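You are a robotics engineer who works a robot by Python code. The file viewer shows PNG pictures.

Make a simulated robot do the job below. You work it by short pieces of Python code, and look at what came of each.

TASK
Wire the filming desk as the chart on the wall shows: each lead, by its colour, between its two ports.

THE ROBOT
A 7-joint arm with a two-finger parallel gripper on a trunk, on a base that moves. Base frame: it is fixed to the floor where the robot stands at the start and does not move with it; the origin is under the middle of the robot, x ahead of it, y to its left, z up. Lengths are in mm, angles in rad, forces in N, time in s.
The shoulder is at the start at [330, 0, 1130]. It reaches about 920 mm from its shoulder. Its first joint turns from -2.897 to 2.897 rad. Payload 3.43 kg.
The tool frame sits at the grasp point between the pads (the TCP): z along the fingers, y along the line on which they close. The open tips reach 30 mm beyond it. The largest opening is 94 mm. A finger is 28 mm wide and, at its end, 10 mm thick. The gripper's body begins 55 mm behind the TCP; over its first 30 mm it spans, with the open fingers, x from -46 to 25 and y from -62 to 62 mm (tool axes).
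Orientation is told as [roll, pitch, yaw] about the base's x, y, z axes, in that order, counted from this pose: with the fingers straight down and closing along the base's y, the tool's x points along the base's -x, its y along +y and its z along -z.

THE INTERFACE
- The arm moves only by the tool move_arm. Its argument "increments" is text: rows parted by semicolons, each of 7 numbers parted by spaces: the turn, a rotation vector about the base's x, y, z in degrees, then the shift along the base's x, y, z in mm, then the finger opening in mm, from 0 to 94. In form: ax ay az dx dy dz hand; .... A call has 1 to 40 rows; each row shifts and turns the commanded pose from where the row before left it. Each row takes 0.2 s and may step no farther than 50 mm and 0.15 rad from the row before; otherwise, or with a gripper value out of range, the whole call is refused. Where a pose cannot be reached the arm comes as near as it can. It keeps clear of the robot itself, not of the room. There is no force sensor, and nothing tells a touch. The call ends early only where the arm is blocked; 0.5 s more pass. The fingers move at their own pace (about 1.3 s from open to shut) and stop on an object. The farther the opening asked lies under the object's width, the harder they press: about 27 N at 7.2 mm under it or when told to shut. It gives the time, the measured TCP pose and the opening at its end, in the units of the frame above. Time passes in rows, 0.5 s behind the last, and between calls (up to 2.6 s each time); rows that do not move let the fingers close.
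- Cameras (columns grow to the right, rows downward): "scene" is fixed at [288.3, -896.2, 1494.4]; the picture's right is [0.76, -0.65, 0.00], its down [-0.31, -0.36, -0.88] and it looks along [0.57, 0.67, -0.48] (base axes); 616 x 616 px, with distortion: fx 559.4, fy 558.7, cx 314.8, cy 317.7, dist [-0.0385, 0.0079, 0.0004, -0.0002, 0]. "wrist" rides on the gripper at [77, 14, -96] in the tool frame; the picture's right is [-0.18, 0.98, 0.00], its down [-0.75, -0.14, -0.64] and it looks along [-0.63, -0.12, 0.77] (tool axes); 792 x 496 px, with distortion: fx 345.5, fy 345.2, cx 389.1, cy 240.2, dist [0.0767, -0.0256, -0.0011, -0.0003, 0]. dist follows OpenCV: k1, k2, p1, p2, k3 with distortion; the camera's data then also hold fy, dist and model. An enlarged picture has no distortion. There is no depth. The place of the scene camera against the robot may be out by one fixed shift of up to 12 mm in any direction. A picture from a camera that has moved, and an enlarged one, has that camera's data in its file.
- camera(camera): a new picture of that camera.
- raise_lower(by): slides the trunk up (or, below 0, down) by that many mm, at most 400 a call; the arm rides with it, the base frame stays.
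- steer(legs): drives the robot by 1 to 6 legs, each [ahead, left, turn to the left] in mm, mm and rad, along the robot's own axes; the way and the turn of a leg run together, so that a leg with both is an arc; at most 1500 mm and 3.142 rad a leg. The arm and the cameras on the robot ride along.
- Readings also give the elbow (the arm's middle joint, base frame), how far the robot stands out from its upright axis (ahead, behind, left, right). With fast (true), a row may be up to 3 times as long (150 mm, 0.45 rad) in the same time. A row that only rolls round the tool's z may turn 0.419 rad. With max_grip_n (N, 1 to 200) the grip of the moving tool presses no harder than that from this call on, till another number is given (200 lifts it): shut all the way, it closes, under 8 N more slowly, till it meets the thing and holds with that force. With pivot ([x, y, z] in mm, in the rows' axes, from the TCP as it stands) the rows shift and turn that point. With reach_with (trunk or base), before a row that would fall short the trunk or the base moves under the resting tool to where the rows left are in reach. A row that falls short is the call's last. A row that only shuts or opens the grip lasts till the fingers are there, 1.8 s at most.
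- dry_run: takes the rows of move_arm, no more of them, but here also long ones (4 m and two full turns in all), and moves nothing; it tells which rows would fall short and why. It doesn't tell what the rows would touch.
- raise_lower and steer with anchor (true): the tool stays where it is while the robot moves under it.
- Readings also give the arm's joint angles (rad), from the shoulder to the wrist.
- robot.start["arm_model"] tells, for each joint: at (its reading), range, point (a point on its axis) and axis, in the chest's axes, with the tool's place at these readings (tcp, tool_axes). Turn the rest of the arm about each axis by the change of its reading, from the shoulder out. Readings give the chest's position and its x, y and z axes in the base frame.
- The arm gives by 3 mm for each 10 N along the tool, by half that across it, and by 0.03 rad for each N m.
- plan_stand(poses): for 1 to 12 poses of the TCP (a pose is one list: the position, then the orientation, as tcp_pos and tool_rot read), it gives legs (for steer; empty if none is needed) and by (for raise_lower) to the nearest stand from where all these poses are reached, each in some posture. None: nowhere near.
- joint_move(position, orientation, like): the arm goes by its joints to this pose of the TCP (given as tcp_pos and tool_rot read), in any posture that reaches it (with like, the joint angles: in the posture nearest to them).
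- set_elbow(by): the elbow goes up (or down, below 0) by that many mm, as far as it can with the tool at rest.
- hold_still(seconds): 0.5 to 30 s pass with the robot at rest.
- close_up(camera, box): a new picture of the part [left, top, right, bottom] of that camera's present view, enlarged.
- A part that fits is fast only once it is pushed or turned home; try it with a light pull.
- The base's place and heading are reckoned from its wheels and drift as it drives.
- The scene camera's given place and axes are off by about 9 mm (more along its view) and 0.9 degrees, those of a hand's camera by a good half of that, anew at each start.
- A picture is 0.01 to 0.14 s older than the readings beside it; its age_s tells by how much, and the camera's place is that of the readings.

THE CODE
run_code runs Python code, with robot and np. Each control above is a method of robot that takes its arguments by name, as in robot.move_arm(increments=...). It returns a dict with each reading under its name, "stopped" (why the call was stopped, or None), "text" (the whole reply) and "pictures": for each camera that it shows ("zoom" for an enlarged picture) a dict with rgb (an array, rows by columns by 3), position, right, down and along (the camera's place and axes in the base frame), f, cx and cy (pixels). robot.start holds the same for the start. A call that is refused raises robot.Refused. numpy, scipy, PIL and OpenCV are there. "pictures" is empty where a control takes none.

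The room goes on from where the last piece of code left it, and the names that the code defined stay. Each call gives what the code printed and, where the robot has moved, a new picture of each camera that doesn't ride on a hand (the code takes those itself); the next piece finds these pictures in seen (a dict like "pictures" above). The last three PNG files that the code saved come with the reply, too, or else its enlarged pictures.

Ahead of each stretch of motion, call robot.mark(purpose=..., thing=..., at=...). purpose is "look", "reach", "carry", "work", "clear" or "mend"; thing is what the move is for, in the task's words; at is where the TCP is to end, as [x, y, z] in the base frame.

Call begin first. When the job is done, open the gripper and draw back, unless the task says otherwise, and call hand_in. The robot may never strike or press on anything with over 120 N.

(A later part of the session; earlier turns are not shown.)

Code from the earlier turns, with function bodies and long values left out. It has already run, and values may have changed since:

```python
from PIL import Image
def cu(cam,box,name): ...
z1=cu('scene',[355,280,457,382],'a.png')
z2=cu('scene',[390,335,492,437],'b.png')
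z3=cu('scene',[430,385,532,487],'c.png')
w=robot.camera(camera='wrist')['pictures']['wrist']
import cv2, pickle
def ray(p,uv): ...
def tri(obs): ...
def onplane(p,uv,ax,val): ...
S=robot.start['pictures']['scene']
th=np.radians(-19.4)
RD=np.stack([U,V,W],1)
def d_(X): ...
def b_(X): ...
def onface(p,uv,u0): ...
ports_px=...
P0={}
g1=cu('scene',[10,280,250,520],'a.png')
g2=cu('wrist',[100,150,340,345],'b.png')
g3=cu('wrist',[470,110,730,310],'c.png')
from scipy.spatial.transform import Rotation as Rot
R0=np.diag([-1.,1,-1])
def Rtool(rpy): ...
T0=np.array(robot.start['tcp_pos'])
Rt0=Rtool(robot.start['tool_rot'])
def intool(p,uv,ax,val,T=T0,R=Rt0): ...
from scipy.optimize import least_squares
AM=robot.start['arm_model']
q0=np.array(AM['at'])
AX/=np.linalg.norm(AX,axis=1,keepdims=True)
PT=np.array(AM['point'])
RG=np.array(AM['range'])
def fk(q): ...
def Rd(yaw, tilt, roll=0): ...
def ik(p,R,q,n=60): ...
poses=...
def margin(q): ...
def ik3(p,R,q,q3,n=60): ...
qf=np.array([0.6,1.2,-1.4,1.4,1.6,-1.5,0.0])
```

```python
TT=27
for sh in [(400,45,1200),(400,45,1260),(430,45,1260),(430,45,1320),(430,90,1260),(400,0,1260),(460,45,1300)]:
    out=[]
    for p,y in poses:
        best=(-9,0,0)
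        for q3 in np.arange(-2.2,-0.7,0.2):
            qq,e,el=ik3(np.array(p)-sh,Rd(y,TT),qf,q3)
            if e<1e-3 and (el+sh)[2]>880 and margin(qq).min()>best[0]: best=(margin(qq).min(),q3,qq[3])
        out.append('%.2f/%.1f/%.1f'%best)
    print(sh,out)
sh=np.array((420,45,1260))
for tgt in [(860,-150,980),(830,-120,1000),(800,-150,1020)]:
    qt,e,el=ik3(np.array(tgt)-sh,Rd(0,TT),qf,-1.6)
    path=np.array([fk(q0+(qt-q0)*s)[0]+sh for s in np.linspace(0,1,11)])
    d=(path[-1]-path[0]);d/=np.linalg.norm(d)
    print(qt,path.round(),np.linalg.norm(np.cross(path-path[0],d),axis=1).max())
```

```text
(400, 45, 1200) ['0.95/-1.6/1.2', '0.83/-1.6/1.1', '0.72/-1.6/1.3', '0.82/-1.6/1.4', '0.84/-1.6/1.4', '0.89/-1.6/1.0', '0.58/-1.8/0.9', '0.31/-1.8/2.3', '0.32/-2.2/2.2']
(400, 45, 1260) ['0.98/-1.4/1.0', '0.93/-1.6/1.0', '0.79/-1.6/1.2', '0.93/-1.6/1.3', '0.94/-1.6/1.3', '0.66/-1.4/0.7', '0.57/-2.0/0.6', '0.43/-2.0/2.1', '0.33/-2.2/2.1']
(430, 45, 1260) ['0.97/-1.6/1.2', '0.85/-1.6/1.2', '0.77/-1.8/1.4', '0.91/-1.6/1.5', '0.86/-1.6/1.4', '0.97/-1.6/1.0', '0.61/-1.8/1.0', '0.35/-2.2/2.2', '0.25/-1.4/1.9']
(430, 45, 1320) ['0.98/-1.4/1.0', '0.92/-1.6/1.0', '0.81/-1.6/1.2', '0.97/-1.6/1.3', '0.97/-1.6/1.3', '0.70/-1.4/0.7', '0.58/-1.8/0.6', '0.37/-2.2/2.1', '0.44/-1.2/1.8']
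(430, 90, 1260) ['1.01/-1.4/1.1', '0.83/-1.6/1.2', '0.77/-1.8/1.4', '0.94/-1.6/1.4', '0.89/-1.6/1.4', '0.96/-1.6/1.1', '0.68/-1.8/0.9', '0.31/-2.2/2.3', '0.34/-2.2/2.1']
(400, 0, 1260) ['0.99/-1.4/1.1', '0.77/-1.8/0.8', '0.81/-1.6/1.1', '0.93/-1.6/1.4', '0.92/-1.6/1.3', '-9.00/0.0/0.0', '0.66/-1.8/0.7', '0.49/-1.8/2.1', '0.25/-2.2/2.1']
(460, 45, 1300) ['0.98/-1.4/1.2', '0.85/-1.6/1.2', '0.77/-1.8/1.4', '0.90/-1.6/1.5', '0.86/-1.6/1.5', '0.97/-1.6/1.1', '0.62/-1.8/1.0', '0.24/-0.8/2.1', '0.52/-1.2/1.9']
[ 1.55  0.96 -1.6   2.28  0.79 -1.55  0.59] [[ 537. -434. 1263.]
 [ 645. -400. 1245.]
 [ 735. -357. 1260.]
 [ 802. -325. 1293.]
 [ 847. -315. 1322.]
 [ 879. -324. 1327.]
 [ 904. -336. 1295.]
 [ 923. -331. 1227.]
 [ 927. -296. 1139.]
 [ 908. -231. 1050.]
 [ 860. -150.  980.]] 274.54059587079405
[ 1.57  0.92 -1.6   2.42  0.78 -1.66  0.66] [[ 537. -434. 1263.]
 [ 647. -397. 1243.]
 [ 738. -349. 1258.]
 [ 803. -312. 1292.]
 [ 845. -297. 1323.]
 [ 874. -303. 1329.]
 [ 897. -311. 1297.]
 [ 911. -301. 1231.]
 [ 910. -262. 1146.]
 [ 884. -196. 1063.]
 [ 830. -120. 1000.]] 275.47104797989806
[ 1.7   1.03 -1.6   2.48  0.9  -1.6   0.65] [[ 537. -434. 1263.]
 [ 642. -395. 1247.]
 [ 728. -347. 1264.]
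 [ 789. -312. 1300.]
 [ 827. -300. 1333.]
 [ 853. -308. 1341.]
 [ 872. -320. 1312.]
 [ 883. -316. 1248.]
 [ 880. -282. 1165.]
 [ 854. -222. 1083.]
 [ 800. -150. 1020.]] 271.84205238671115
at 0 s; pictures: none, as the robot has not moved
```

```python
robot.mark(purpose='reach',thing='the leads on the filming desk',at=list(b_((537,-430,1262))))
tgt=b_((420-330,50,0))[:2]-np.array([-3.7,-2.1]);phi=th+0.003
Vm=np.array([[np.sin(phi)/phi,-(1-np.cos(phi))/phi],[(1-np.cos(phi))/phi,np.sin(phi)/phi]])
al=np.linalg.solve(Vm,tgt);print(tgt,al)
r=robot.steer(legs=[[float(al[0]),float(al[1]),float(phi)]]);print(r['text'])
r=robot.raise_lower(by=130);print(r['text'])
print(d_(r['chest position']),d_(r['tcp_pos']))
```

```text
[105.2   19.37] [100.96  36.84]
time_s: 1.6
tcp_pos: [371.2, -580.2, 1131.5]
tool_rot: [-0.002, 0.0, -0.335]
gripper_width: 94.1
joint angles: [2.143, 1.909, -1.398, 1.447, -1.25, 1.773, 2.508]
elbow: [167.1, -333.7, 1256.2]
trunk travel left (down, up): [-325.0, 285.0]
robot x, y, heading: [108.7, 17.0, -0.335]
stands out: [546.0, 450.0, 319.0, 581.0]
chest position: [417.6, -88.8, 1129.6]
chest axes: [[0.9447, -0.3279, -0.0001], [0.3279, 0.9447, 0.0001], [0.0001, -0.0002, 1.0]]
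time_s: 3.8
tcp_pos: [371.4, -578.9, 1262.2]
tool_rot: [-0.002, 0.0, -0.335]
gripper_width: 94.1
joint angles: [2.143, 1.904, -1.396, 1.447, -1.255, 1.775, 2.51]
elbow: [168.6, -331.5, 1387.2]
trunk travel left (down, up): [-455.0, 155.0]
robot x, y, heading: [108.7, 17.0, -0.335]
stands out: [546.0, 450.0, 319.0, 582.0]
chest position: [418.6, -89.5, 1261.8]
chest axes: [[0.9447, -0.3279, -0.0001], [0.3279, 0.9447, 0.0001], [0.0, -0.0001, 1.0]]
[ 424.56   54.62 1261.8 ] [ 542.6  -422.67 1262.2 ]
at 4 s; pictures: scene
```

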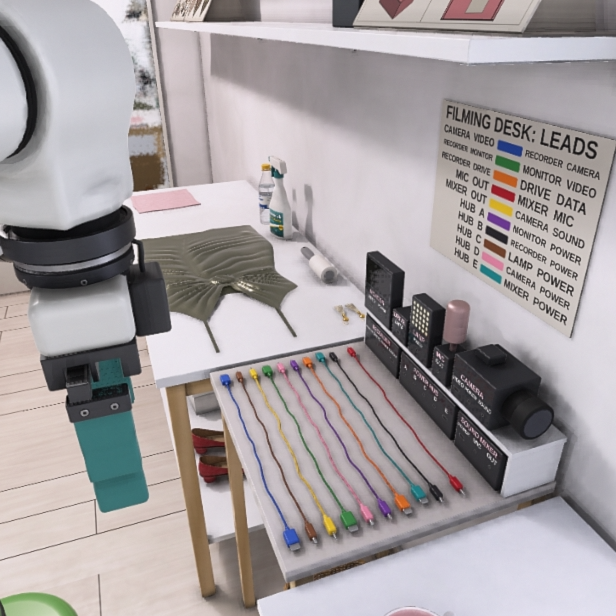

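```python
import time
ST={'r':r}
def pose(r=None):
    r=r or ST['r']
    return d_(r['tcp_pos']),RD.T@Rtool(r['tool_rot'])
def rpy(Rdesk): return [float(a) for a in Rot.from_matrix(RD@Rdesk@R0).as_euler('xyz')]
VIEWS={}
def snap(name,tiles=True):
    rr=robot.camera(camera='wrist');p=rr['pictures']['wrist']
    v={'T':pose()[0],'R':pose()[1],'full':p,'z':[]}
    if tiles:
        for y0 in (0,110,220):
            for x0 in (0,148,297,445,594):
                v['z'].append(robot.close_up(camera='wrist',box=[x0,y0,x0+198,y0+124])['pictures']['zoom'])
    VIEWS[name]=v;Image.fromarray(p['rgb']).save('w_%s.png'%name);return v
t0=time.time();v=snap('s1',False);print(time.time()-t0)
print(robot.camera(camera='wrist')['text'])
g4=cu('scene',[20,330,210,520],'a.png');G4pose=pose()
tg=np.array([850,-140,985.])
qt,e,el=ik3(tg-d_(r['chest position']),Rd(0,TT),qf,-1.7);print(qt,e,el+d_(r['chest position']))
robot.mark(purpose='reach',thing='red lead',at=list(b_(tg)))
try:
    r=robot.joint_move(position=[float(a) for a in b_(tg)],orientation=rpy(Rd(0,TT)),like=[float(a) for a in qt]);ST['r']=r;print(r['text']);print(pose())
    v=snap('A',False)
except robot.Refused as ex: print('refused',ex)
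```

```text
2.615234136581421
taken
[ 1.6   1.1  -1.7   2.33  0.83 -1.44  0.69] 1.4378637353069896e-07 [ 451.79 -274.51 1089.07]
time_s: 9.2
tcp_pos: [756.4, -414.4, 983.8]
tool_rot: [-0.004, -0.471, -0.336]
gripper_width: 94.1
joint angles: [1.602, 1.072, -1.679, 2.327, 0.829, -1.466, 0.672]
elbow: [339.6, -403.2, 1079.1]
trunk travel left (down, up): [-455.0, 155.0]
robot x, y, heading: [108.7, 17.0, -0.335]
stands out: [782.0, 450.0, 319.0, 409.0]
chest position: [419.3, -89.3, 1259.8]
chest axes: [[0.9447, -0.3279, -0.0001], [0.3279, 0.9447, 0.0001], [0.0001, -0.0001, 1.0]]
(array([ 851.1 , -139.62,  983.8 ]), array([[-0.89, -0.  ,  0.45],
       [-0.  ,  1.  , -0.  ],
       [-0.45, -0.  , -0.89]]))
at 9 s; pictures: scene, w_s1.png, a.png, w_A.png
```

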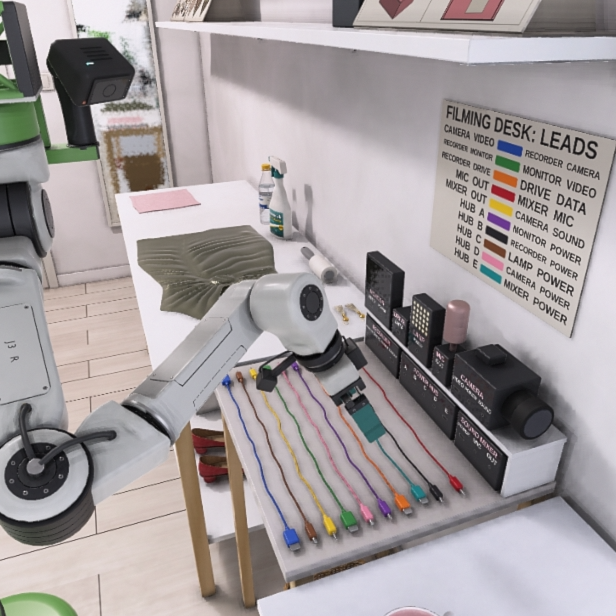

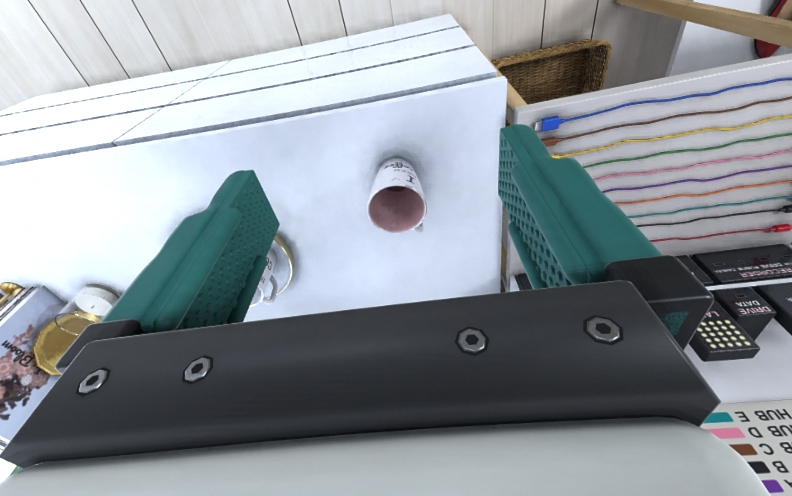

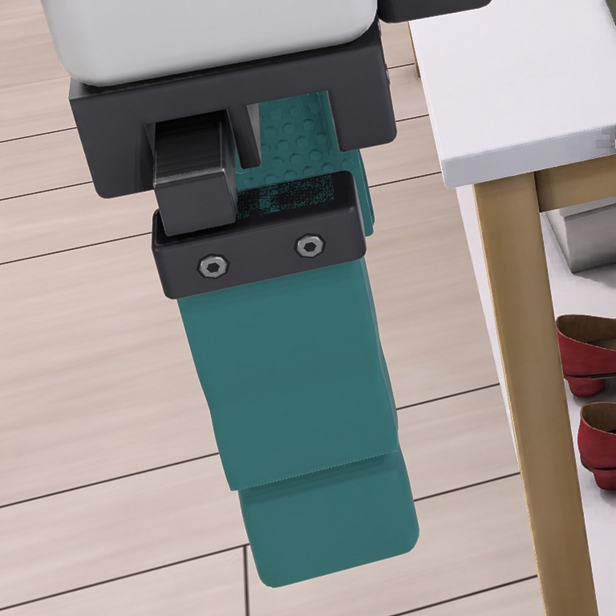

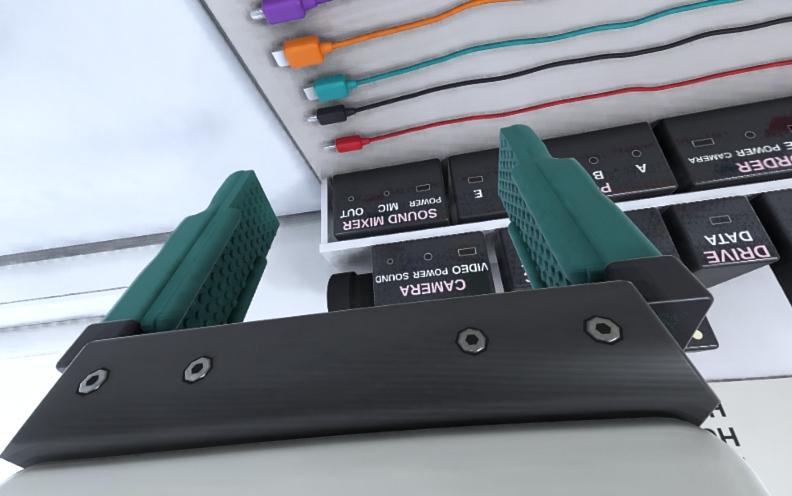

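```python
for n in VIEWS:
    v=VIEWS[n];p=v['full'];print(v['R'].T@(d_(p['position'])-v['T']),(v['R'].T@np.stack([d_(p[k]) for k in('right','down','along')],1)).round(4).tolist())
def zoom(name,c,wd=132):
    h=wd*496/792
    x0=float(np.clip(c[0]-wd/2,0,792-wd));y0=float(np.clip(c[1]-h/2,0,496-h))
    p=robot.close_up(camera='wrist',box=[x0,y0,x0+wd,y0+h])['pictures']['zoom'];VIEWS[name]['z'].append(p);return p
def save(p,n): Image.fromarray(p['rgb'] if isinstance(p,dict) else p).save(n)
t0=time.time()
a=zoom('A',(387,195));b=zoom('A',(430,258));c=zoom('A',(650,160),160)
print(time.time()-t0,{k:v for k,v in a.items() if k!='rgb'})
save(a,'a.png');save(b,'b.png');save(c,'c.png')
```

```text
[ 75.83  13.23 -95.33] [[-0.1844, -0.754, -0.6303], [0.9829, -0.1412, -0.1186], [0.0005, -0.6414, 0.7671]]
[ 77.42  14.17 -96.38] [[-0.1835, -0.754, -0.6307], [0.983, -0.1413, -0.117], [-0.0008, -0.6415, 0.7671]]
5.459835052490234 {'position': array([ 654.8, -363.5, 1034.5]), 'right': array([0.48, 0.87, 0.08]), 'down': array([ 0.31, -0.26,  0.91]), 'along': array([ 0.82, -0.41, -0.4 ]), 'f': 2078.9, 'cx': 408.4, 'cy': 519.6, 'age_s': 0.044}
at 9 s; pictures: a.png, b.png, c.png
```

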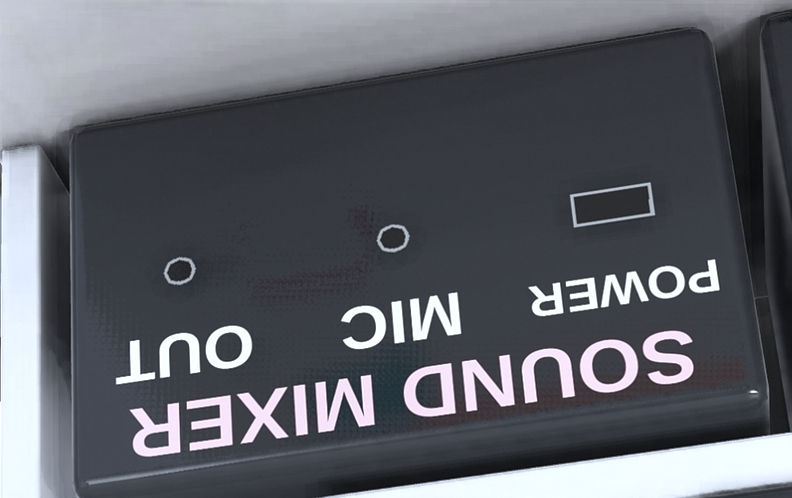

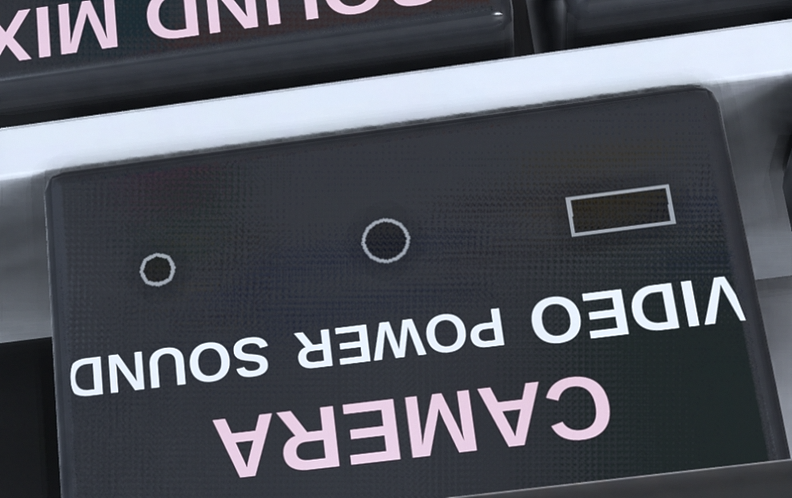

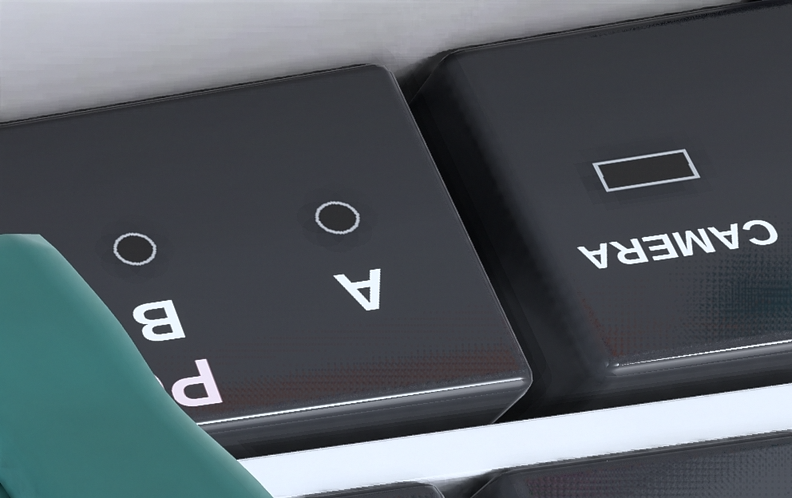

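```python
from scipy import ndimage as ndi
# camera pose in the desk frame, with calibration
CAL={'wrist':np.zeros(6),'scene':np.zeros(6)}
def rawpose(p):
    Rc=np.stack([d_(p[k]) for k in('right','down','along')],1)
    u,_,vt=np.linalg.svd(Rc);return d_(p['position']),u@vt
def kind(p): return 'scene' if np.linalg.norm(np.array(p['position'])-S['position'])<1 else 'wrist'
def cpose(p):
    if 'pose' in p: return p['pose']
    C,Rc=rawpose(p);c=CAL[kind(p)]
    return C+Rc@c[:3],Rc@Rot.from_rotvec(c[3:]).as_matrix()
def n2px(p,n):
    x,y=n[...,0],n[...,1]
    if p.get('dist') is not None:
        k1,k2,p1,p2,k3=p['dist'];r2=x*x+y*y;g=1+k1*r2+k2*r2*r2
        x,y=x*g+2*p1*x*y+p2*(r2+2*x*x),y*g+p1*(r2+2*y*y)+2*p2*x*y
    return np.stack([x*p['f']+p['cx'],y*p.get('fy',p['f'])+p['cy']],-1)
def px2n(p,uv):
    uv=np.array(uv,float)
    if p.get('dist') is not None:
        K=np.array([[p['f'],0,p['cx']],[0,p.get('fy',p['f']),p['cy']],[0,0,1]])
        return cv2.undistortPoints(uv.reshape(-1,1,2),K,np.array(p['dist'],float)).reshape(uv.shape)
    return (uv-[p['cx'],p['cy']])/p['f']
def proj(p,X):
    C,Rc=cpose(p);Y=(np.array(X,float)-C)@Rc
    return n2px(p,Y[...,:2]/np.maximum(Y[...,2:],1e-3))
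def hit(p,uv,ax,val):
    C,Rc=cpose(p);n=px2n(p,uv);d=np.concatenate([n,np.ones(n.shape[:-1]+(1,))],-1)@Rc.T
    return C+d*((val-C[ax])/d[...,ax])[...,None]
def rect(p,X0,e1,e2,w,h,s):
    a=(np.arange(int(w*s))-(int(w*s)-1)/2)/s;b=(np.arange(int(h*s))-(int(h*s)-1)/2)/s
    X=np.array(X0,float)+a[None,:,None]*np.array(e1,float)+b[:,None,None]*np.array(e2,float)
    uv=proj(p,X).astype(np.float32)
    return cv2.remap(p['rgb'],uv[...,0],uv[...,1],cv2.INTER_LINEAR)
PT_={'MON_VIDEO':'h','REC_MON':'h','CAM_VIDEO':'h','REC_CAM':'h','DRIVE_DATA':'u','REC_DRIVE':'u','HUB_E':'u','MIX_POWER':'u','MIC_OUT':'j','MIX_MIC':'j','MIX_OUT':'j','CAM_SOUND':'j'}
for k in P0: PT_.setdefault(k,'b')
ims=[]
for p,uv,k in [(a,(180,270),'MIX_OUT'),(a,(393,238),'MIX_MIC'),(a,(612,205),'MIX_POWER'),(b,(157,270),'CAM_SOUND'),(b,(385,240),'CAM_POWER'),(b,(621,210),'CAM_VIDEO'),(c,(135,249),'HUB_B'),(c,(337,217),'HUB_A'),(c,(646,170),'REC_CAM')]:
    X=hit(p,uv,0,1111);print(k,X,X-P0[k]);ims.append(rect(p,X,(0,-1,0),(0,0,-1),24,14,15))
save(np.vstack([np.hstack(ims[i:i+3]) for i in (0,3,6)]),'a.png')
```

```text
MIX_OUT [1111.   -217.47  807.58] [  0.   -29.34  -1.81]
MIX_MIC [1111.  -171.6  807.9] [  0.   -25.31  -1.83]
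MIX_POWER [1111.   -125.62  808.19] [  0.   -20.85  -2.23]
CAM_SOUND [1111.   -174.67  898.64] [  0.   -26.9    6.45]
CAM_POWER [1111.   -130.88  898.69] [  0.   -22.92   5.84]
CAM_VIDEO [1111.    -86.77  898.95] [  0.   -18.39   5.77]
HUB_B [1111.     69.65  808.81] [ 0.   -1.49 -3.33]
HUB_A [1111.    113.71  808.69] [ 0.    3.21 -3.86]
REC_CAM [1111.    178.8   809.02] [ 0.  10.5 -4.3]
at 9 s; pictures: a.png
```

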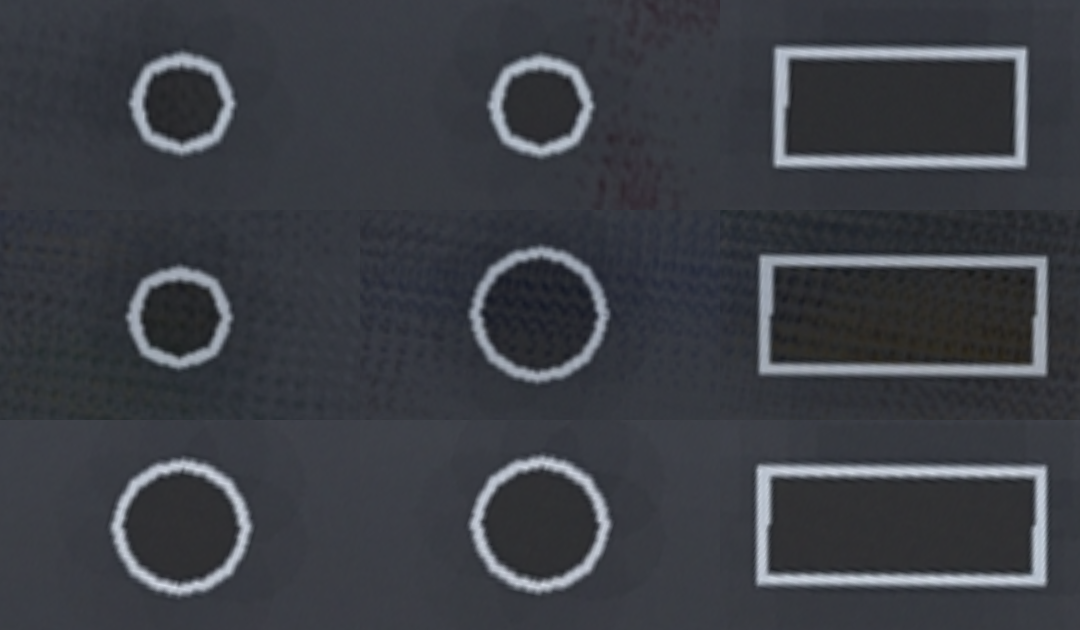

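```python
SZ={'j':(3.05,),'b':(4.15,),'u':(8.0,3.6),'h':(9.2,3.6)}
def templ(t,s,sc):
    z=SZ[t];hw=z[0]*sc+1.6;hh=z[-1]*sc+1.6
    nx=int(hw*s);ny=int(hh*s);x,y=np.meshgrid(np.arange(-nx,nx+1)/s,np.arange(-ny,ny+1)/s)
    d=np.hypot(x,y)-z[0]*sc if len(z)==1 else np.maximum(abs(x)-z[0]*sc,abs(y)-z[1]*sc)
    return np.exp(-(d/0.42)**2).astype(np.float32)
def findport(p,k,X0,rad=6,scs=(0.86,0.9,0.94,0.98,1.02),s=12):
    t=PT_[k];wd=2*(SZ[t][0]+2.5+rad);hg=2*(SZ[t][-1]+2.5+rad)
    im=rect(p,X0,(0,1,0),(0,0,1),wd,hg,s);g=im.astype(np.float32).mean(2);best=None
    for sc in scs:
        T=templ(t,s,sc);m=cv2.matchTemplate(g,T,cv2.TM_CCOEFF_NORMED);m[~np.isfinite(m)]=0
        j,i=np.unravel_index(m.argmax(),m.shape)
        if best is None or m[j,i]>best[0]:
            dx=dy=0
            if 0<i<m.shape[1]-1 and 0<j<m.shape[0]-1:
                dx=0.5*(m[j,i-1]-m[j,i+1])/(m[j,i-1]-2*m[j,i]+m[j,i+1]-1e-9);dy=0.5*(m[j-1,i]-m[j+1,i])/(m[j-1,i]-2*m[j,i]+m[j+1,i]-1e-9)
            best=(m[j,i],sc,(i+dx+(T.shape[1]-1)/2-(g.shape[1]-1)/2)/s,(j+dy+(T.shape[0]-1)/2-(g.shape[0]-1)/2)/s)
    X=np.array(X0,float)+[0,best[2],best[3]]
    return best[0],best[1],X,px2n(p,proj(p,X))
OBS={}  # (view,feature)->normalised coords
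def inside(p,X,m=40):
    uv=proj(p,X);H,Wd=p['rgb'].shape[:2];return m<uv[0]<Wd-m and m<uv[1]<H-m
def scanports(name,PP,keys=None,rad=6,thr=0.72,wd=160,**kw):
    v=VIEWS[name];out={}
    for k in keys or PP:
        X=PP[k];uv=proj(v['full'],X)
        if not(8<uv[0]<784 and 8<uv[1]<352-0.11*uv[0]+(60 if uv[0]>700 else 0)):continue
        C,Rc=cpose(v['full'])
        if (X-C)@Rc[:,2]<30: continue
        e=SZ[PT_[k]][0]+3
        ok=lambda p: all(inside(p,X+np.array(o),6) for o in [(0,e,7),(0,-e,7),(0,e,-7),(0,-e,-7)])
        ps=[p for p in v['z'] if p['f']>1300 and ok(p)]
        p=ps[-1] if ps else zoom(name,uv,wd)
        sc,sz,Xn,n=findport(p,k,X,rad,**kw)
        if sc>thr: OBS[(name,k)]=n;out[k]=Xn
        print(name,k,'%.2f %.2f'%(sc,sz),Xn-X,'' if sc>thr else 'NO')
    return out
PA={k:np.array([1111,(X[1]-71.14)*1.115+69.6,808.3+(0 if X[2]<850 else 90.5)]) for k,X in P0.items()}
o=scanports('A',PA,rad=5)
# scene observations
VIEWS['S']={'full':S,'z':[z1,z2,z3]}
for k,(p,uv) in ports_px.items():
    sc,sz,X,n=findport(p,k,hit(p,uv,0,1111),3);OBS[('S',k)]=n;print(k,round(sc,2),sz,X)

CMD={'p':tg.copy(),'R':Rd(0,TT),'g':94.}
def rows_for(ps,Rs,gs):
    out=[];p,R=CMD['p'],CMD['R']
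    for pn,Rn,g in zip(ps,Rs,gs):
        rv=RD@Rot.from_matrix(Rn@R.T).as_rotvec();dp=RD@(pn-p)
        out.append(' '.join('%.4f'%x for x in np.r_[np.degrees(rv),dp,g]));p,R=pn,Rn
    return out
def send(ps,Rs,gs,**kw):
    rows=rows_for(ps,Rs,gs);assert len(rows)<=40
    r=robot.move_arm(increments='; '.join(rows),**kw);ST['r']=r
    CMD.update(p=np.array(ps[-1],float),R=Rs[-1],g=gs[-1])
    T,R=pose();print('t',r['time_s'],'stopped',r['stopped'],'tcp',T,'err',T-CMD['p'],np.degrees(Rot.from_matrix(R@CMD['R'].T).as_rotvec()),'w',r['gripper_width'],'q',np.array(r['joint angles']),'el',d_(r['elbow']).round(),'ch',r['chest position'][2])
    if r['stopped']: print(r['text'])
    return r
from scipy.interpolate import PchipInterpolator
def ang(R):
    y,x,t=Rot.from_matrix(R@R0).as_euler('ZXY',degrees=True);return np.array([y,-t,x])
def path(wps,step=34,rstep=6.5,minn=2):
    # wps: list of (pos,(yaw,tilt[,roll]),opening); one flowing path from the commanded pose
    P=[np.r_[CMD['p'],ang(CMD['R']),CMD['g']]]
    for p,a,g in wps: P.append(np.r_[p,(list(a)+[0])[:3],g])
    P=np.array(P,float);dd=np.diff(P,axis=0)
    L=np.maximum(np.maximum(np.linalg.norm(dd[:,:3],axis=1)/step,np.linalg.norm(dd[:,3:6],axis=1)/rstep),0.3)
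    s=np.r_[0,np.cumsum(L)];f=PchipInterpolator(s,P)
    n=max(minn,int(np.ceil(s[-1]+1.5)))
    while True:
        wv=np.minimum(1,np.minimum(np.arange(n)+0.7,n-np.arange(n)-0.5)/2.0);ss=np.cumsum(wv)/wv.sum()*s[-1]
        Q=f(ss);Q[-1]=P[-1];Rs=[Rd(*q[3:6]) for q in Q];ps=list(Q[:,:3])
        a=np.linalg.norm(np.diff(np.vstack([P[0,:3],Q[:,:3]]),axis=0),axis=1).max()
        b=max(Rot.from_matrix(x@y.T).magnitude() for x,y in zip(Rs,[CMD['R']]+Rs[:-1]))
        if a<48 and b<0.145:break
        n+=1
    return ps,Rs,[float(np.clip(g,0,94)) for g in Q[:,6]]
def go(wps,step=34,rstep=6.5,minn=2,**kw): return send(*path(wps,step,rstep,minn),**kw)
print(ang(Rd(20,27,5)))
robot.mark(purpose='reach',thing='red lead',at=list(b_((1040,250,830))))
go([((900,10,945),(5,TT),80)])
snap('B',False)
```

```text
A DRIVE_DATA 0.97 1.02 [ 0.   -0.99  1.29] 
A LAMP_POWER 0.18 0.86 [ 0.   -5.65 -1.94] NO
A MIC_OUT 0.32 0.90 [ 0.   -0.91  1.43] NO
A CAM_VIDEO 0.94 1.02 [ 0.   -1.04  0.12] 
A CAM_POWER 0.95 0.98 [ 0.   -0.73 -0.07] 
A CAM_SOUND 0.96 0.98 [ 0.   -0.16 -0.33] 
A REC_POWER 0.95 0.98 [0.   1.01 0.87] 
A REC_CAM 0.95 1.02 [0.   0.74 0.67] 
A HUB_A 0.95 0.98 [0.   0.2  0.43] 
A HUB_B 0.95 0.98 [ 0.   -0.04  0.36] 
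A HUB_C 0.14 1.02 [ 0.   -5.83  3.58] NO
A HUB_D 0.28 0.86 [0.   1.26 3.64] NO
A HUB_E 0.96 1.02 [ 0.    0.27 -0.1 ] 
A MIX_POWER 0.95 1.02 [ 0.    0.92 -0.32] 
A MIX_MIC 0.97 0.98 [ 0.    1.15 -0.47] 
A MIX_OUT 0.96 0.98 [ 0.    1.85 -0.64] 
MON_VIDEO 0.91 0.9 [1111.    283.89  896.38]
MON_POWER 0.9 0.9 [1111.    232.1   895.96]
DRIVE_DATA 0.88 0.9 [1111.    152.57  895.1 ]
LAMP_POWER 0.94 0.9 [1111.     73.61  894.43]
MIC_OUT 0.95 0.9 [1111.     -6.34  893.56]
CAM_VIDEO 0.95 0.9 [1111.    -68.09  892.97]
CAM_POWER 0.96 0.9 [1111.   -107.84  892.65]
CAM_SOUND 0.97 0.9 [1111.   -147.49  892.16]
REC_MON 0.75 0.9 [1111.    286.65  814.51]
REC_DRIVE 0.89 0.9 [1111.    247.38  814.07]
REC_POWER 0.88 0.9 [1111.    208.07  813.76]
REC_CAM 0.91 0.9 [1111.    168.92  813.23]
HUB_A 0.91 0.9 [1111.    110.91  812.47]
HUB_B 0.93 0.9 [1111.     71.32  812.17]
HUB_C 0.94 0.9 [1111.     31.87  811.74]
HUB_D 0.94 0.9 [1111.     -7.65  811.29]
HUB_E 0.94 0.9 [1111.    -47.22  810.84]
MIX_POWER 0.95 0.9 [1111.   -104.45  810.24]
MIX_MIC 0.96 0.9 [1111.   -146.11  809.68]
MIX_OUT 0.96 0.9 [1111.   -187.92  809.23]
[20. 27.  5.]
t 11.5 stopped None tcp [901.26  10.88 945.2 ] err [1.26 0.88 0.2 ] [-0.14 -0.17 -0.17] w 80.0 q [ 1.23  0.96 -1.75  2.25  0.61 -1.53  0.88] el [ 559. -215. 1040.] ch 1258.7
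at 12 s; pictures: scene, w_B.png
```

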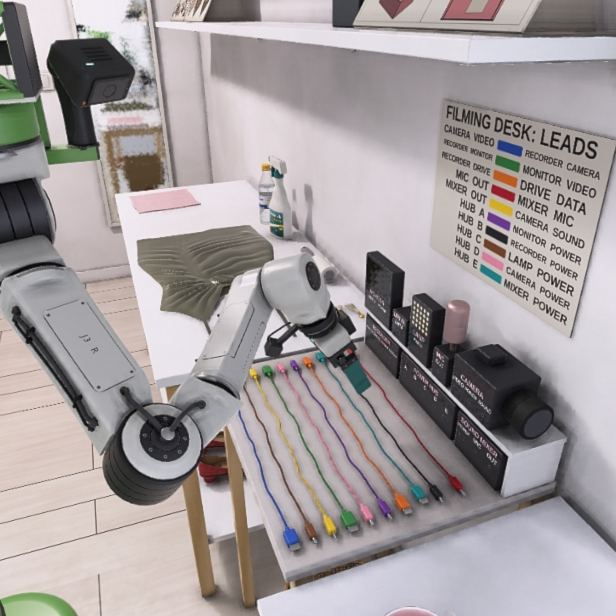

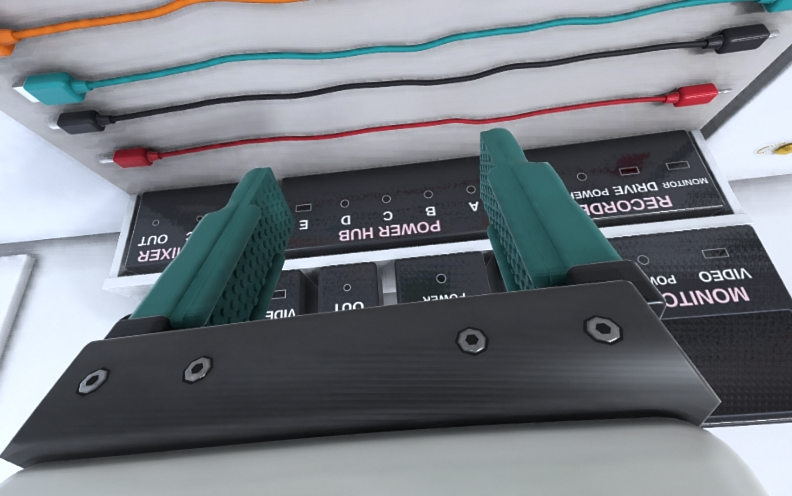

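```python
def trin(obs):
    A=np.zeros((3,3));b=np.zeros(3);L=[]
    for p,n in obs:
        C,Rc=cpose(p);d=Rc@np.r_[n,1];d/=np.linalg.norm(d);M=np.eye(3)-np.outer(d,d);A+=M;b+=M@C;L.append((C,d))
    X=np.linalg.solve(A,b);return X,np.array([np.linalg.norm(np.cross(X-C,d)) for C,d in L])
fB=VIEWS['B']['full'];fA=VIEWS['A']['full']
seed={'MIX_OUT':(155,222),'HUB_E':(303,208),'HUB_D':(345,204),'HUB_C':(386,199),'HUB_B':(428,194),'HUB_A':(471,189),'REC_POWER':(582,177),'REC_DRIVE':(629,171),'REC_MON':(677,165),'MIC_OUT':(347,287),'LAMP_POWER':(441,278),'MON_POWER':(643,259),'MON_VIDEO':(715,253),'CAM_VIDEO':(277,294)}
for k,uv in seed.items():
    if ('A',k) in OBS: print(k,trin([(fA,OBS[('A',k)]),(fB,px2n(fB,uv))]))
PB={k:hit(fB,uv,0,1090) for k,uv in seed.items()}
o=scanports('B',PB,rad=3)
for k in seed:
    if ('A',k) in OBS and ('B',k) in OBS: print(k,trin([(fA,OBS[('A',k)]),(fB,OBS[('B',k)])]))
print(o)
```

```text
MIX_OUT (array([1060.46, -205.29,  837.26]), array([1., 1.]))
HUB_E (array([1059.61,  -70.93,  838.75]), array([0.56, 0.56]))
HUB_B (array([1059.17,   42.61,  839.14]), array([0.8, 0.8]))
HUB_A (array([1059.25,   80.7 ,  839.11]), array([0.83, 0.83]))
REC_POWER (array([1059.24,  174.61,  839.92]), array([0.48, 0.48]))
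CAM_VIDEO (array([1062.3 ,  -92.1 ,  915.81]), array([0.79, 0.79]))
B MIX_OUT 0.96 0.94 [0.   0.71 0.84] 
B HUB_E 0.95 0.98 [ 0.    0.37 -0.32] 
B HUB_D 0.96 0.94 [ 0.   -0.29 -0.81] 
B HUB_C 0.95 0.94 [ 0.    0.21 -0.14] 
B HUB_B 0.95 0.94 [0.   0.16 0.27] 
B HUB_A 0.95 0.94 [ 0.   -0.06  0.37] 
B REC_POWER 0.94 0.94 [ 0.   -0.04 -0.57] 
B REC_DRIVE 0.96 0.98 [ 0.    0.1  -0.15] 
B REC_MON 0.94 0.98 [0.   0.57 0.21] 
B MIC_OUT 0.95 0.94 [ 0.   -0.04  0.34] 
B LAMP_POWER 0.93 0.94 [0.   0.11 0.25] 
B MON_POWER 0.92 0.94 [ 0.   -0.05  0.63] 
B MON_VIDEO 0.94 0.98 [0.   0.14 0.12] 
B CAM_VIDEO 0.73 0.98 [ 0.   -1.38  0.43] 
MIX_OUT (array([1061.23, -205.43,  837.19]), array([0.66, 0.66]))
HUB_E (array([1060.33,  -70.8 ,  838.18]), array([0.68, 0.68]))
HUB_B (array([1059.57,   42.79,  839.03]), array([0.69, 0.69]))
HUB_A (array([1059.23,   80.65,  839.29]), array([0.69, 0.69]))
REC_POWER (array([1058.75,  174.24,  839.95]), array([0.71, 0.71]))
CAM_VIDEO (array([1059.74,  -92.35,  916.84]), array([0.69, 0.69]))
{'MIX_OUT': array([1090.  , -229.07,  819.76]), 'HUB_E': array([1090.  ,  -80.41,  820.27]), 'HUB_D': array([1090.  ,  -38.41,  820.42]), 'HUB_C': array([1090.  ,    3.64,  820.56]), 'HUB_B': array([1090.  ,   45.77,  820.71]), 'HUB_A': array([1090.  ,   88.  ,  820.78]), 'REC_POWER': array([1090.  ,  192.61,  821.19]), 'REC_DRIVE': array([1090.  ,  235.09,  821.27]), 'REC_MON': array([1090.  ,  277.62,  821.44]), 'MIC_OUT': array([1090.  ,  -39.14,  907.66]), 'LAMP_POWER': array([1090.  ,   46.34,  908.13]), 'MON_POWER': array([1090.  ,  217.04,  908.97]), 'MON_VIDEO': array([1090.  ,  273.12,  909.23]), 'CAM_VIDEO': array([1090.  , -104.61,  907.37])}
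at 12 s; pictures: 051_zoom.png, 052_zoom.png, 053_zoom.png
```

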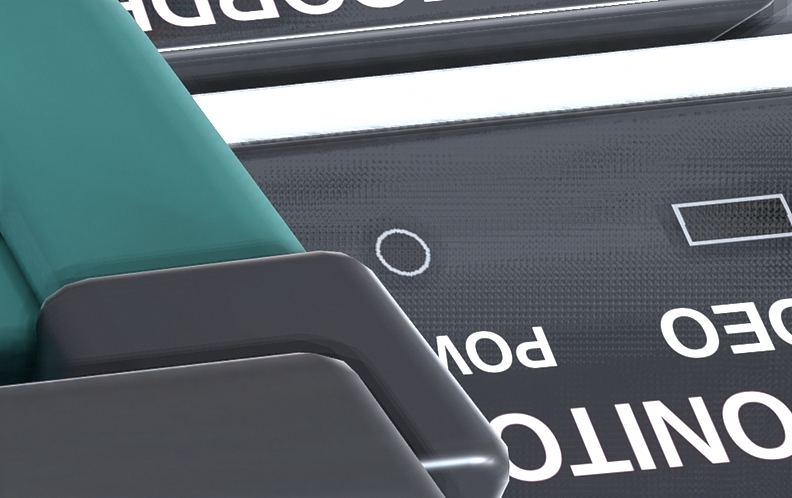

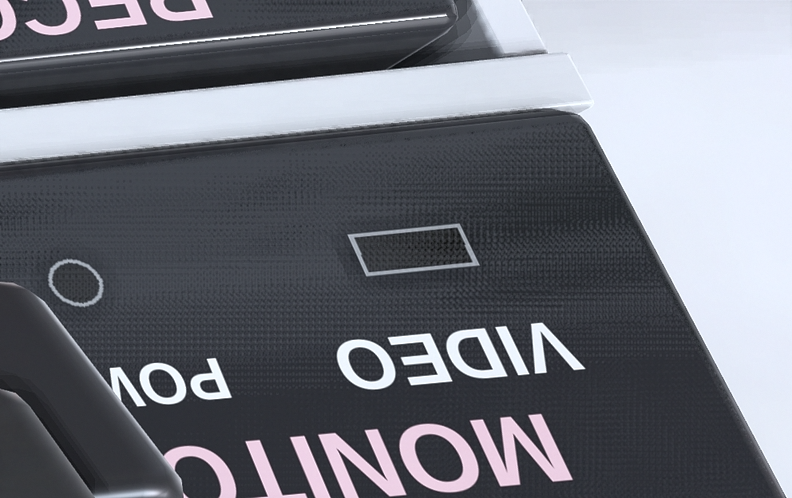

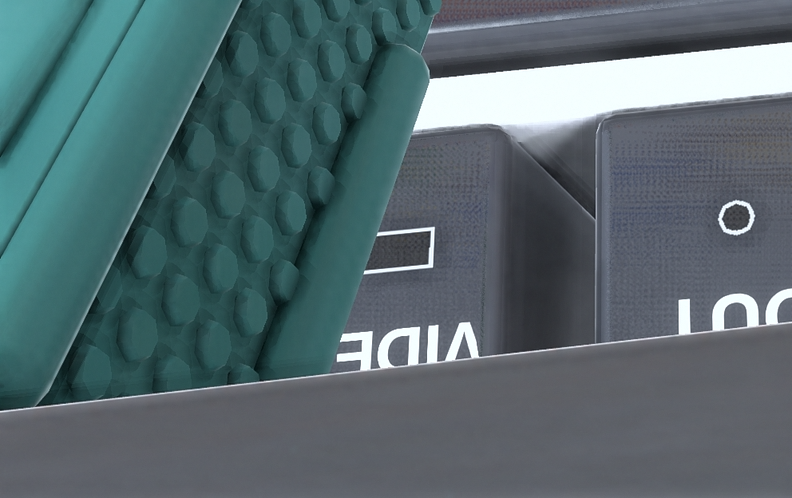

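```python
OBS.pop(('B','CAM_VIDEO'))
FB1=zoom('B',(262,195));FB2=zoom('B',(495,160))
PBred=zoom('B',(700,75),160);PBredR=zoom('B',(105,130),160)
PP={k:np.array([1060-0.006*(X[1]-70),(X[1]-71.3)*0.962+42.8,839+0.006*(X[1]-70)+(0 if X[2]<850 else 78.5)]) for k,X in P0.items()}
go([((925,125,915),(35,TT),55)])
snap('C',False)
o=scanports('C',PP,rad=5,scs=(0.82,0.86,0.9))
FC1=zoom('C',(300,190));FC2=zoom('C',(455,165))
save(FB1,'a.png');save(FB2,'b.png');save(VIEWS['C']['full'],'c.png')
```

```text
t 13.4 stopped None tcp [925.07 125.71 914.5 ] err [ 0.07  0.71 -0.5 ] [-0.03 -0.14  0.05] w 55.9 q [ 0.99  1.01 -1.76  2.11  0.76 -1.3   0.54] el [ 624. -186. 1055.] ch 1258.3
C LAMP_POWER 0.92 0.86 [ 0.   -3.22 -1.63] 
C CAM_SOUND 0.00 0.82 [ 0.   -6.42 -6.42] NO
C REC_MON 0.94 0.86 [ 0.   -2.93 -0.55] 
C REC_DRIVE 0.95 0.86 [ 0.   -2.93 -0.68] 
C REC_POWER 0.94 0.86 [ 0.   -2.65 -0.75] 
C REC_CAM 0.45 0.86 [ 0.   -2.3  -0.87] NO
C HUB_A 0.83 0.86 [ 0.   -2.03 -1.13] 
C HUB_B 0.93 0.86 [ 0.   -1.71 -1.19] 
C HUB_C 0.92 0.86 [ 0.   -1.2  -1.31] 
C MIX_OUT 0.00 0.82 [ 0.   -6.42 -6.42] NO
at 13 s; pictures: scene, a.png, b.png, c.png
```

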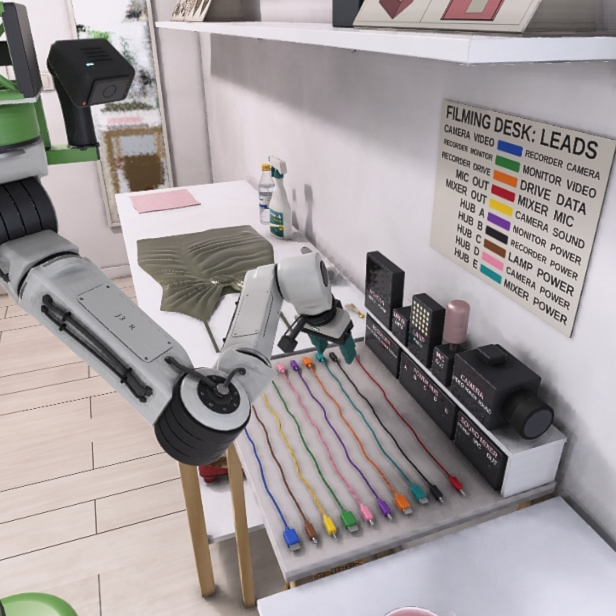

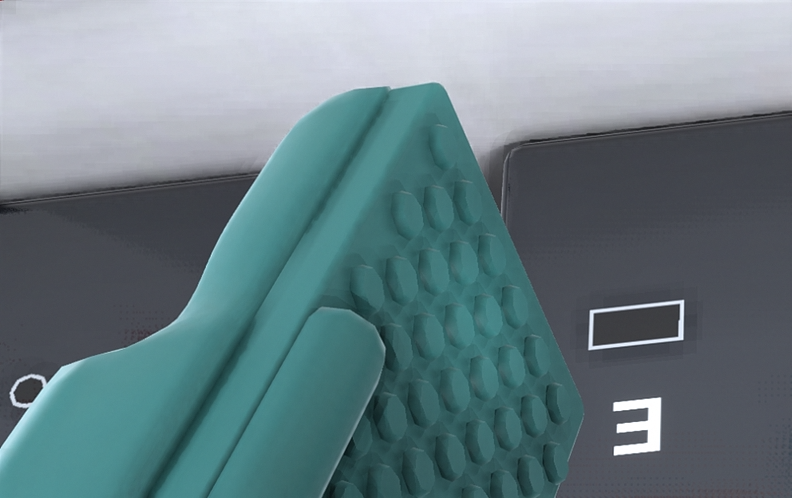

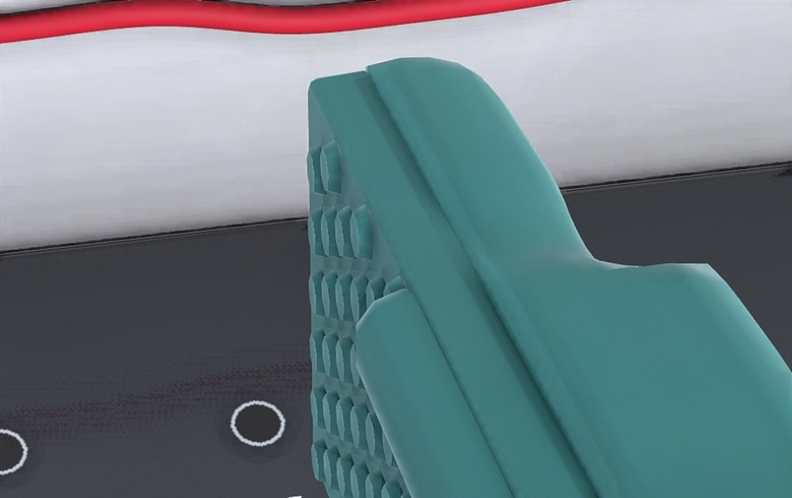

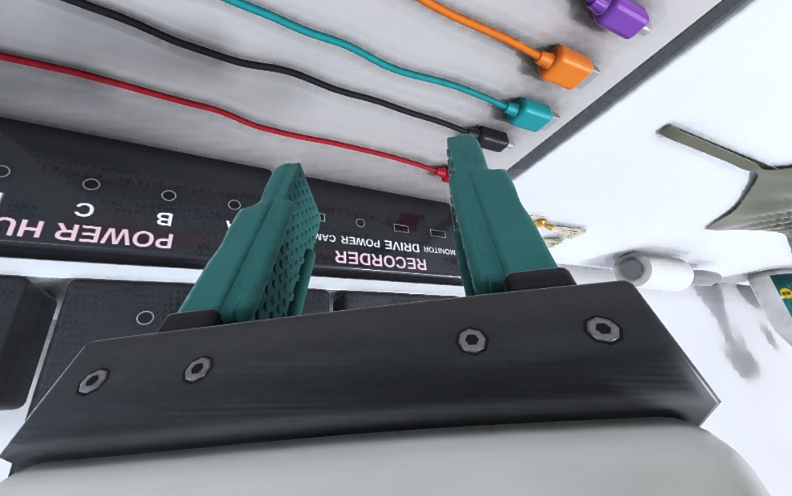

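```python
PC=zoom('C',(530,105),160)
save(FC1,'a.png');save(FC2,'b.png');save(PC,'c.png')
```

```text
at 13 s; pictures: a.png, b.png, c.png
```

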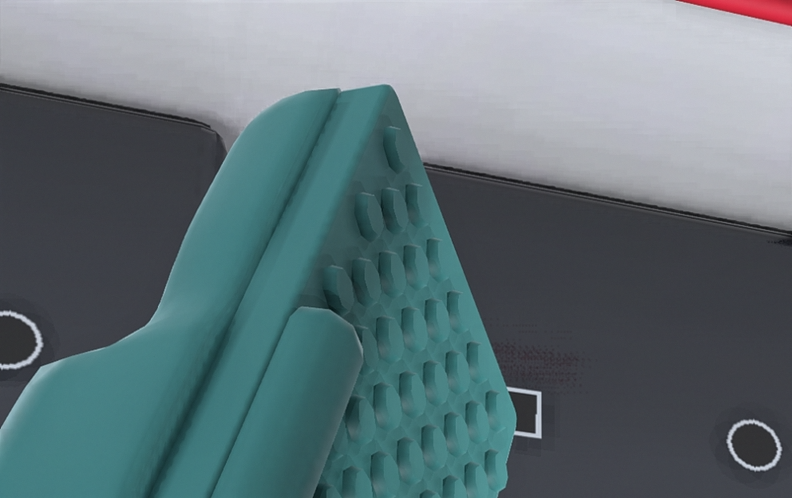

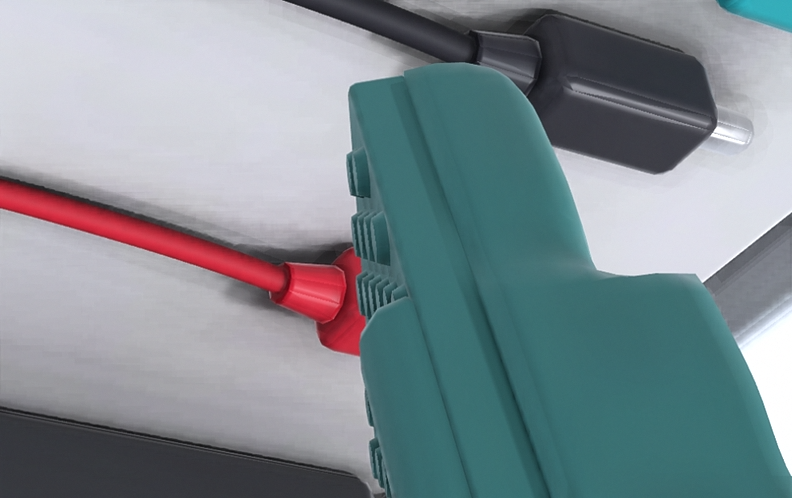

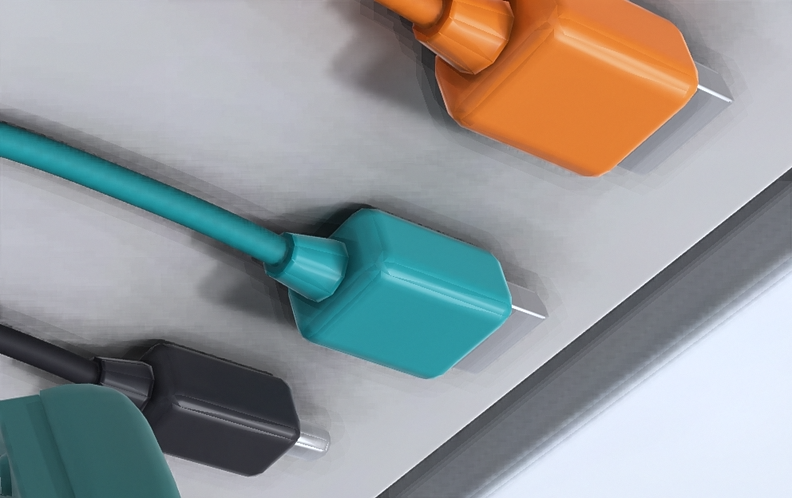

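```python
KEYS=list(P0)
UP={k:P0[k][2]>850 for k in KEYS}
DEV={k:k.split('_')[0] for k in KEYS};DEVS=sorted(set(DEV.values()))
def camintool():
    L=[(v['R'].T@(rawpose(v['full'])[0]-v['T']),v['R'].T@rawpose(v['full'])[1]) for n,v in VIEWS.items() if 'T' in v]
    return np.array([l[0] for l in L]),Rot.from_matrix([l[1] for l in L])
cc,cr=camintool();print(cc,cr.as_rotvec().round(4).tolist())
CT=np.array([76.7,14.2,-96.0]);CR=cr.mean().as_matrix()
# finger corners: (side, rear?, opening, normalised)
FO=[(-1,1,94.1,px2n(g2,(471,51))),(-1,-1,94.1,px2n(g2,(538,189))),(1,1,94.1,px2n(g3,(160.5,45))),
    (-1,1,80,px2n(FB1,(440,81))),(-1,-1,80,px2n(FB1,(584,413))),(1,1,80,px2n(FB2,(309,79))),
    (-1,1,55.9,px2n(FC1,(391,83))),(-1,-1,55.9,px2n(FC1,(517,419))),(1,1,55.9,px2n(FC2,(349,84)))]
def portsfrom(x):
    u0,psi,zl,zu,tl=x[:5];vv=x[5:25];du=x[25:25+len(DEVS)];dz=x[25+len(DEVS):45+len(DEVS)]
    return {k:np.array([u0+psi*(vv[i]-40)+du[DEVS.index(DEV[k])],vv[i],(zu if UP[k] else zl)+tl*(vv[i]-40)+dz[i]]) for i,k in enumerate(KEYS)}
NP_=45+len(DEVS)
BA={}
def bundle(verbose=True,sp=0.5,sr=0.0015):
    vs=sorted({v for v,k in OBS if v!='S'})
    x0=np.r_[1058,0,839,917,0,[PP[k][1] for k in KEYS],np.zeros(len(DEVS)+20),CAL['wrist'],CAL['scene'],[13.5,30,0.8],np.zeros(6*len(vs))]
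    if 'x' in BA: x0[:NP_+15]=BA['x'][:NP_+15]
    raw={v:rawpose(VIEWS[v]['full']) for v in vs+['S']}
    ks=list(OBS);ov=np.array([(vs+['S']).index(v) for v,k in ks]);ok=np.array([KEYS.index(k) for v,k in ks]);on=np.array([OBS[k] for k in ks]);wt=np.array([1/0.00012 if v=='S' else 1/0.0004 for v,k in ks])
    def f(x,ret=False):
        P=portsfrom(x);cw=x[NP_:NP_+6];cs=x[NP_+6:NP_+12];fx,fz,fc=x[NP_+12:NP_+15];pv=x[NP_+15:].reshape(-1,6)
        Rw=Rot.from_rotvec(cw[3:]).as_matrix();ps={}
        Rv=Rot.from_rotvec(pv[:,3:]).as_matrix()
        for i,v in enumerate(vs):
            C,Rc=raw[v];ps[v]=(C+Rc@cw[:3]+pv[i,:3],Rv[i]@Rc@Rw)
        C,Rc=raw['S'];ps['S']=(C+Rc@cs[:3],Rc@Rot.from_rotvec(cs[3:]).as_matrix())
        Cs=np.array([ps[v][0] for v in vs+['S']]);Rs=np.array([ps[v][1] for v in vs+['S']]);Pa=np.array([P[k] for k in KEYS])
        Y=np.einsum('ni,nij->nj',Pa[ok]-Cs[ov],Rs[ov]);r1=(Y[:,:2]/Y[:,2:]-on)*wt[:,None]
        Ct=CT+CR@cw[:3];Rt=CR@Rw;r2=[]
        for sd,re,op,n in FO:
            Y=(np.array([re*fx,sd*(op/2+fc),fz])-Ct)@Rt;r2.append((Y[:2]/Y[2]-n)/0.0012)
        if ret:return P,ps,r1,np.array(r2),Ct,Rt
        return np.r_[r1.ravel(),np.ravel(r2),x[4]/0.003,x[25:25+len(DEVS)]/0.4,x[25+len(DEVS):NP_]/0.15,cw[:3]/4,cw[3:]/0.01,cs[:3]/15,cs[3:]/0.02,(fx-13.5)/1,(fz-30)/0.5,(fc-0.8)/0.7,(pv[:,:3]/sp).ravel(),(pv[:,3:]/sr).ravel()]
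    s=least_squares(f,x0,x_scale='jac',loss='soft_l1',f_scale=2.5);x=s.x;BA['x']=x
    P,ps,r1,r2,Ct,Rt=f(x,True);CAL['wrist']=x[NP_:NP_+6].copy();CAL['scene']=x[NP_+6:NP_+12].copy();PP.update(P);BA.update(Ct=Ct,Rt=Rt,ps=ps)
    sd=np.sqrt(np.diag(np.linalg.inv(s.jac.T@s.jac)))
    if verbose:
        print('cost',s.cost,'rms',r1.std(),r2.std());print('face',x[:5].round(4).tolist(),sd[:5].round(4).tolist(),'du',dict(zip(DEVS,x[25:25+len(DEVS)].round(2))))
        print('wrist',CAL['wrist'][:3],np.degrees(CAL['wrist'][3:]),sd[NP_:NP_+3],'Ct',Ct);print('scene',CAL['scene'][:3],np.degrees(CAL['scene'][3:]));print('finger',x[NP_+12:NP_+15])
        for v,p in zip(vs,x[NP_+15:].reshape(-1,6)):print(v,p[:3],np.degrees(p[3:]))
        print('worst',[(ks[i],r1[i].round(1)) for i in np.argsort(-np.abs(r1).max(1))[:5]])
bundle()
for k in KEYS:print(k,PP[k])
```

```text
[[ 75.83  13.23 -95.33]
 [ 77.42  14.17 -96.38]
 [ 77.7   14.65 -95.77]
 [ 75.83  14.47 -96.13]] [[-0.5046, -0.609, 1.6766], [-0.506, -0.6078, 1.6761], [-0.5083, -0.6089, 1.6755], [-0.5057, -0.6079, 1.6759]]
cost 5.562039307645137 rms 0.14806195511014647 0.33063269020120245
face [1065.5644, -0.0086, 838.2156, 917.2169, 0.0001] [1.4948, 0.0025, 1.1333, 0.9292, 0.0017] du {'CAM': np.float64(-0.04), 'DRIVE': np.float64(-0.06), 'HUB': np.float64(0.12), 'LAMP': np.float64(-0.02), 'MIC': np.float64(-0.14), 'MIX': np.float64(0.02), 'MON': np.float64(0.02), 'REC': np.float64(0.11)}
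wrist [4.59 3.6  4.44] [ 0.25 -0.01 -0.44] [0.38 0.5  0.91] Ct [ 70.34  17.68 -94.91]
scene [-3.21  0.16  6.79] [-0.16 -1.04 -0.12]
finger [13.8  30.    0.97]
A [-0.03 -0.08  0.07] [ 0.   -0.01  0.  ]
B [ 0.26  0.09 -0.01] [ 0.02  0.   -0.03]
C [-0.23 -0.02 -0.05] [-0.01  0.02  0.02]
worst [(('S', 'MIC_OUT'), array([0.1, 0.4])), (('S', 'HUB_A'), array([ 0.3, -0.2])), (('S', 'MIX_POWER'), array([-0.3,  0.2])), (('S', 'MON_VIDEO'), array([-0.1, -0.3])), (('S', 'CAM_POWER'), array([-0.3, -0. ]))]
MON_VIDEO [1063.77  250.83  917.23]
MON_POWER [1064.2   200.74  917.23]
DRIVE_DATA [1064.79  123.65  917.25]
LAMP_POWER [1065.47   47.66  917.25]
MIC_OUT [1066.02  -29.34  917.24]
CAM_VIDEO [1066.63  -88.39  917.19]
CAM_POWER [1066.95 -126.4   917.19]
CAM_SOUND [1067.28 -164.37  917.15]
REC_MON [1063.82  254.73  838.25]
REC_DRIVE [1064.15  216.7   838.23]
REC_POWER [1064.48  178.69  838.27]
REC_CAM [1064.8   140.74  838.23]
HUB_A [1065.3    84.7   838.17]
HUB_B [1065.62   46.67  838.21]
HUB_C [1065.95    8.66  838.2 ]
HUB_D [1066.28  -29.36  838.19]
HUB_E [1066.61  -67.38  838.18]
MIX_POWER [1066.98 -122.37  838.23]
MIX_MIC [1067.32 -162.33  838.21]
MIX_OUT [1067.66 -202.32  838.2 ]
at 13 s; pictures: none, as the robot has not moved
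```

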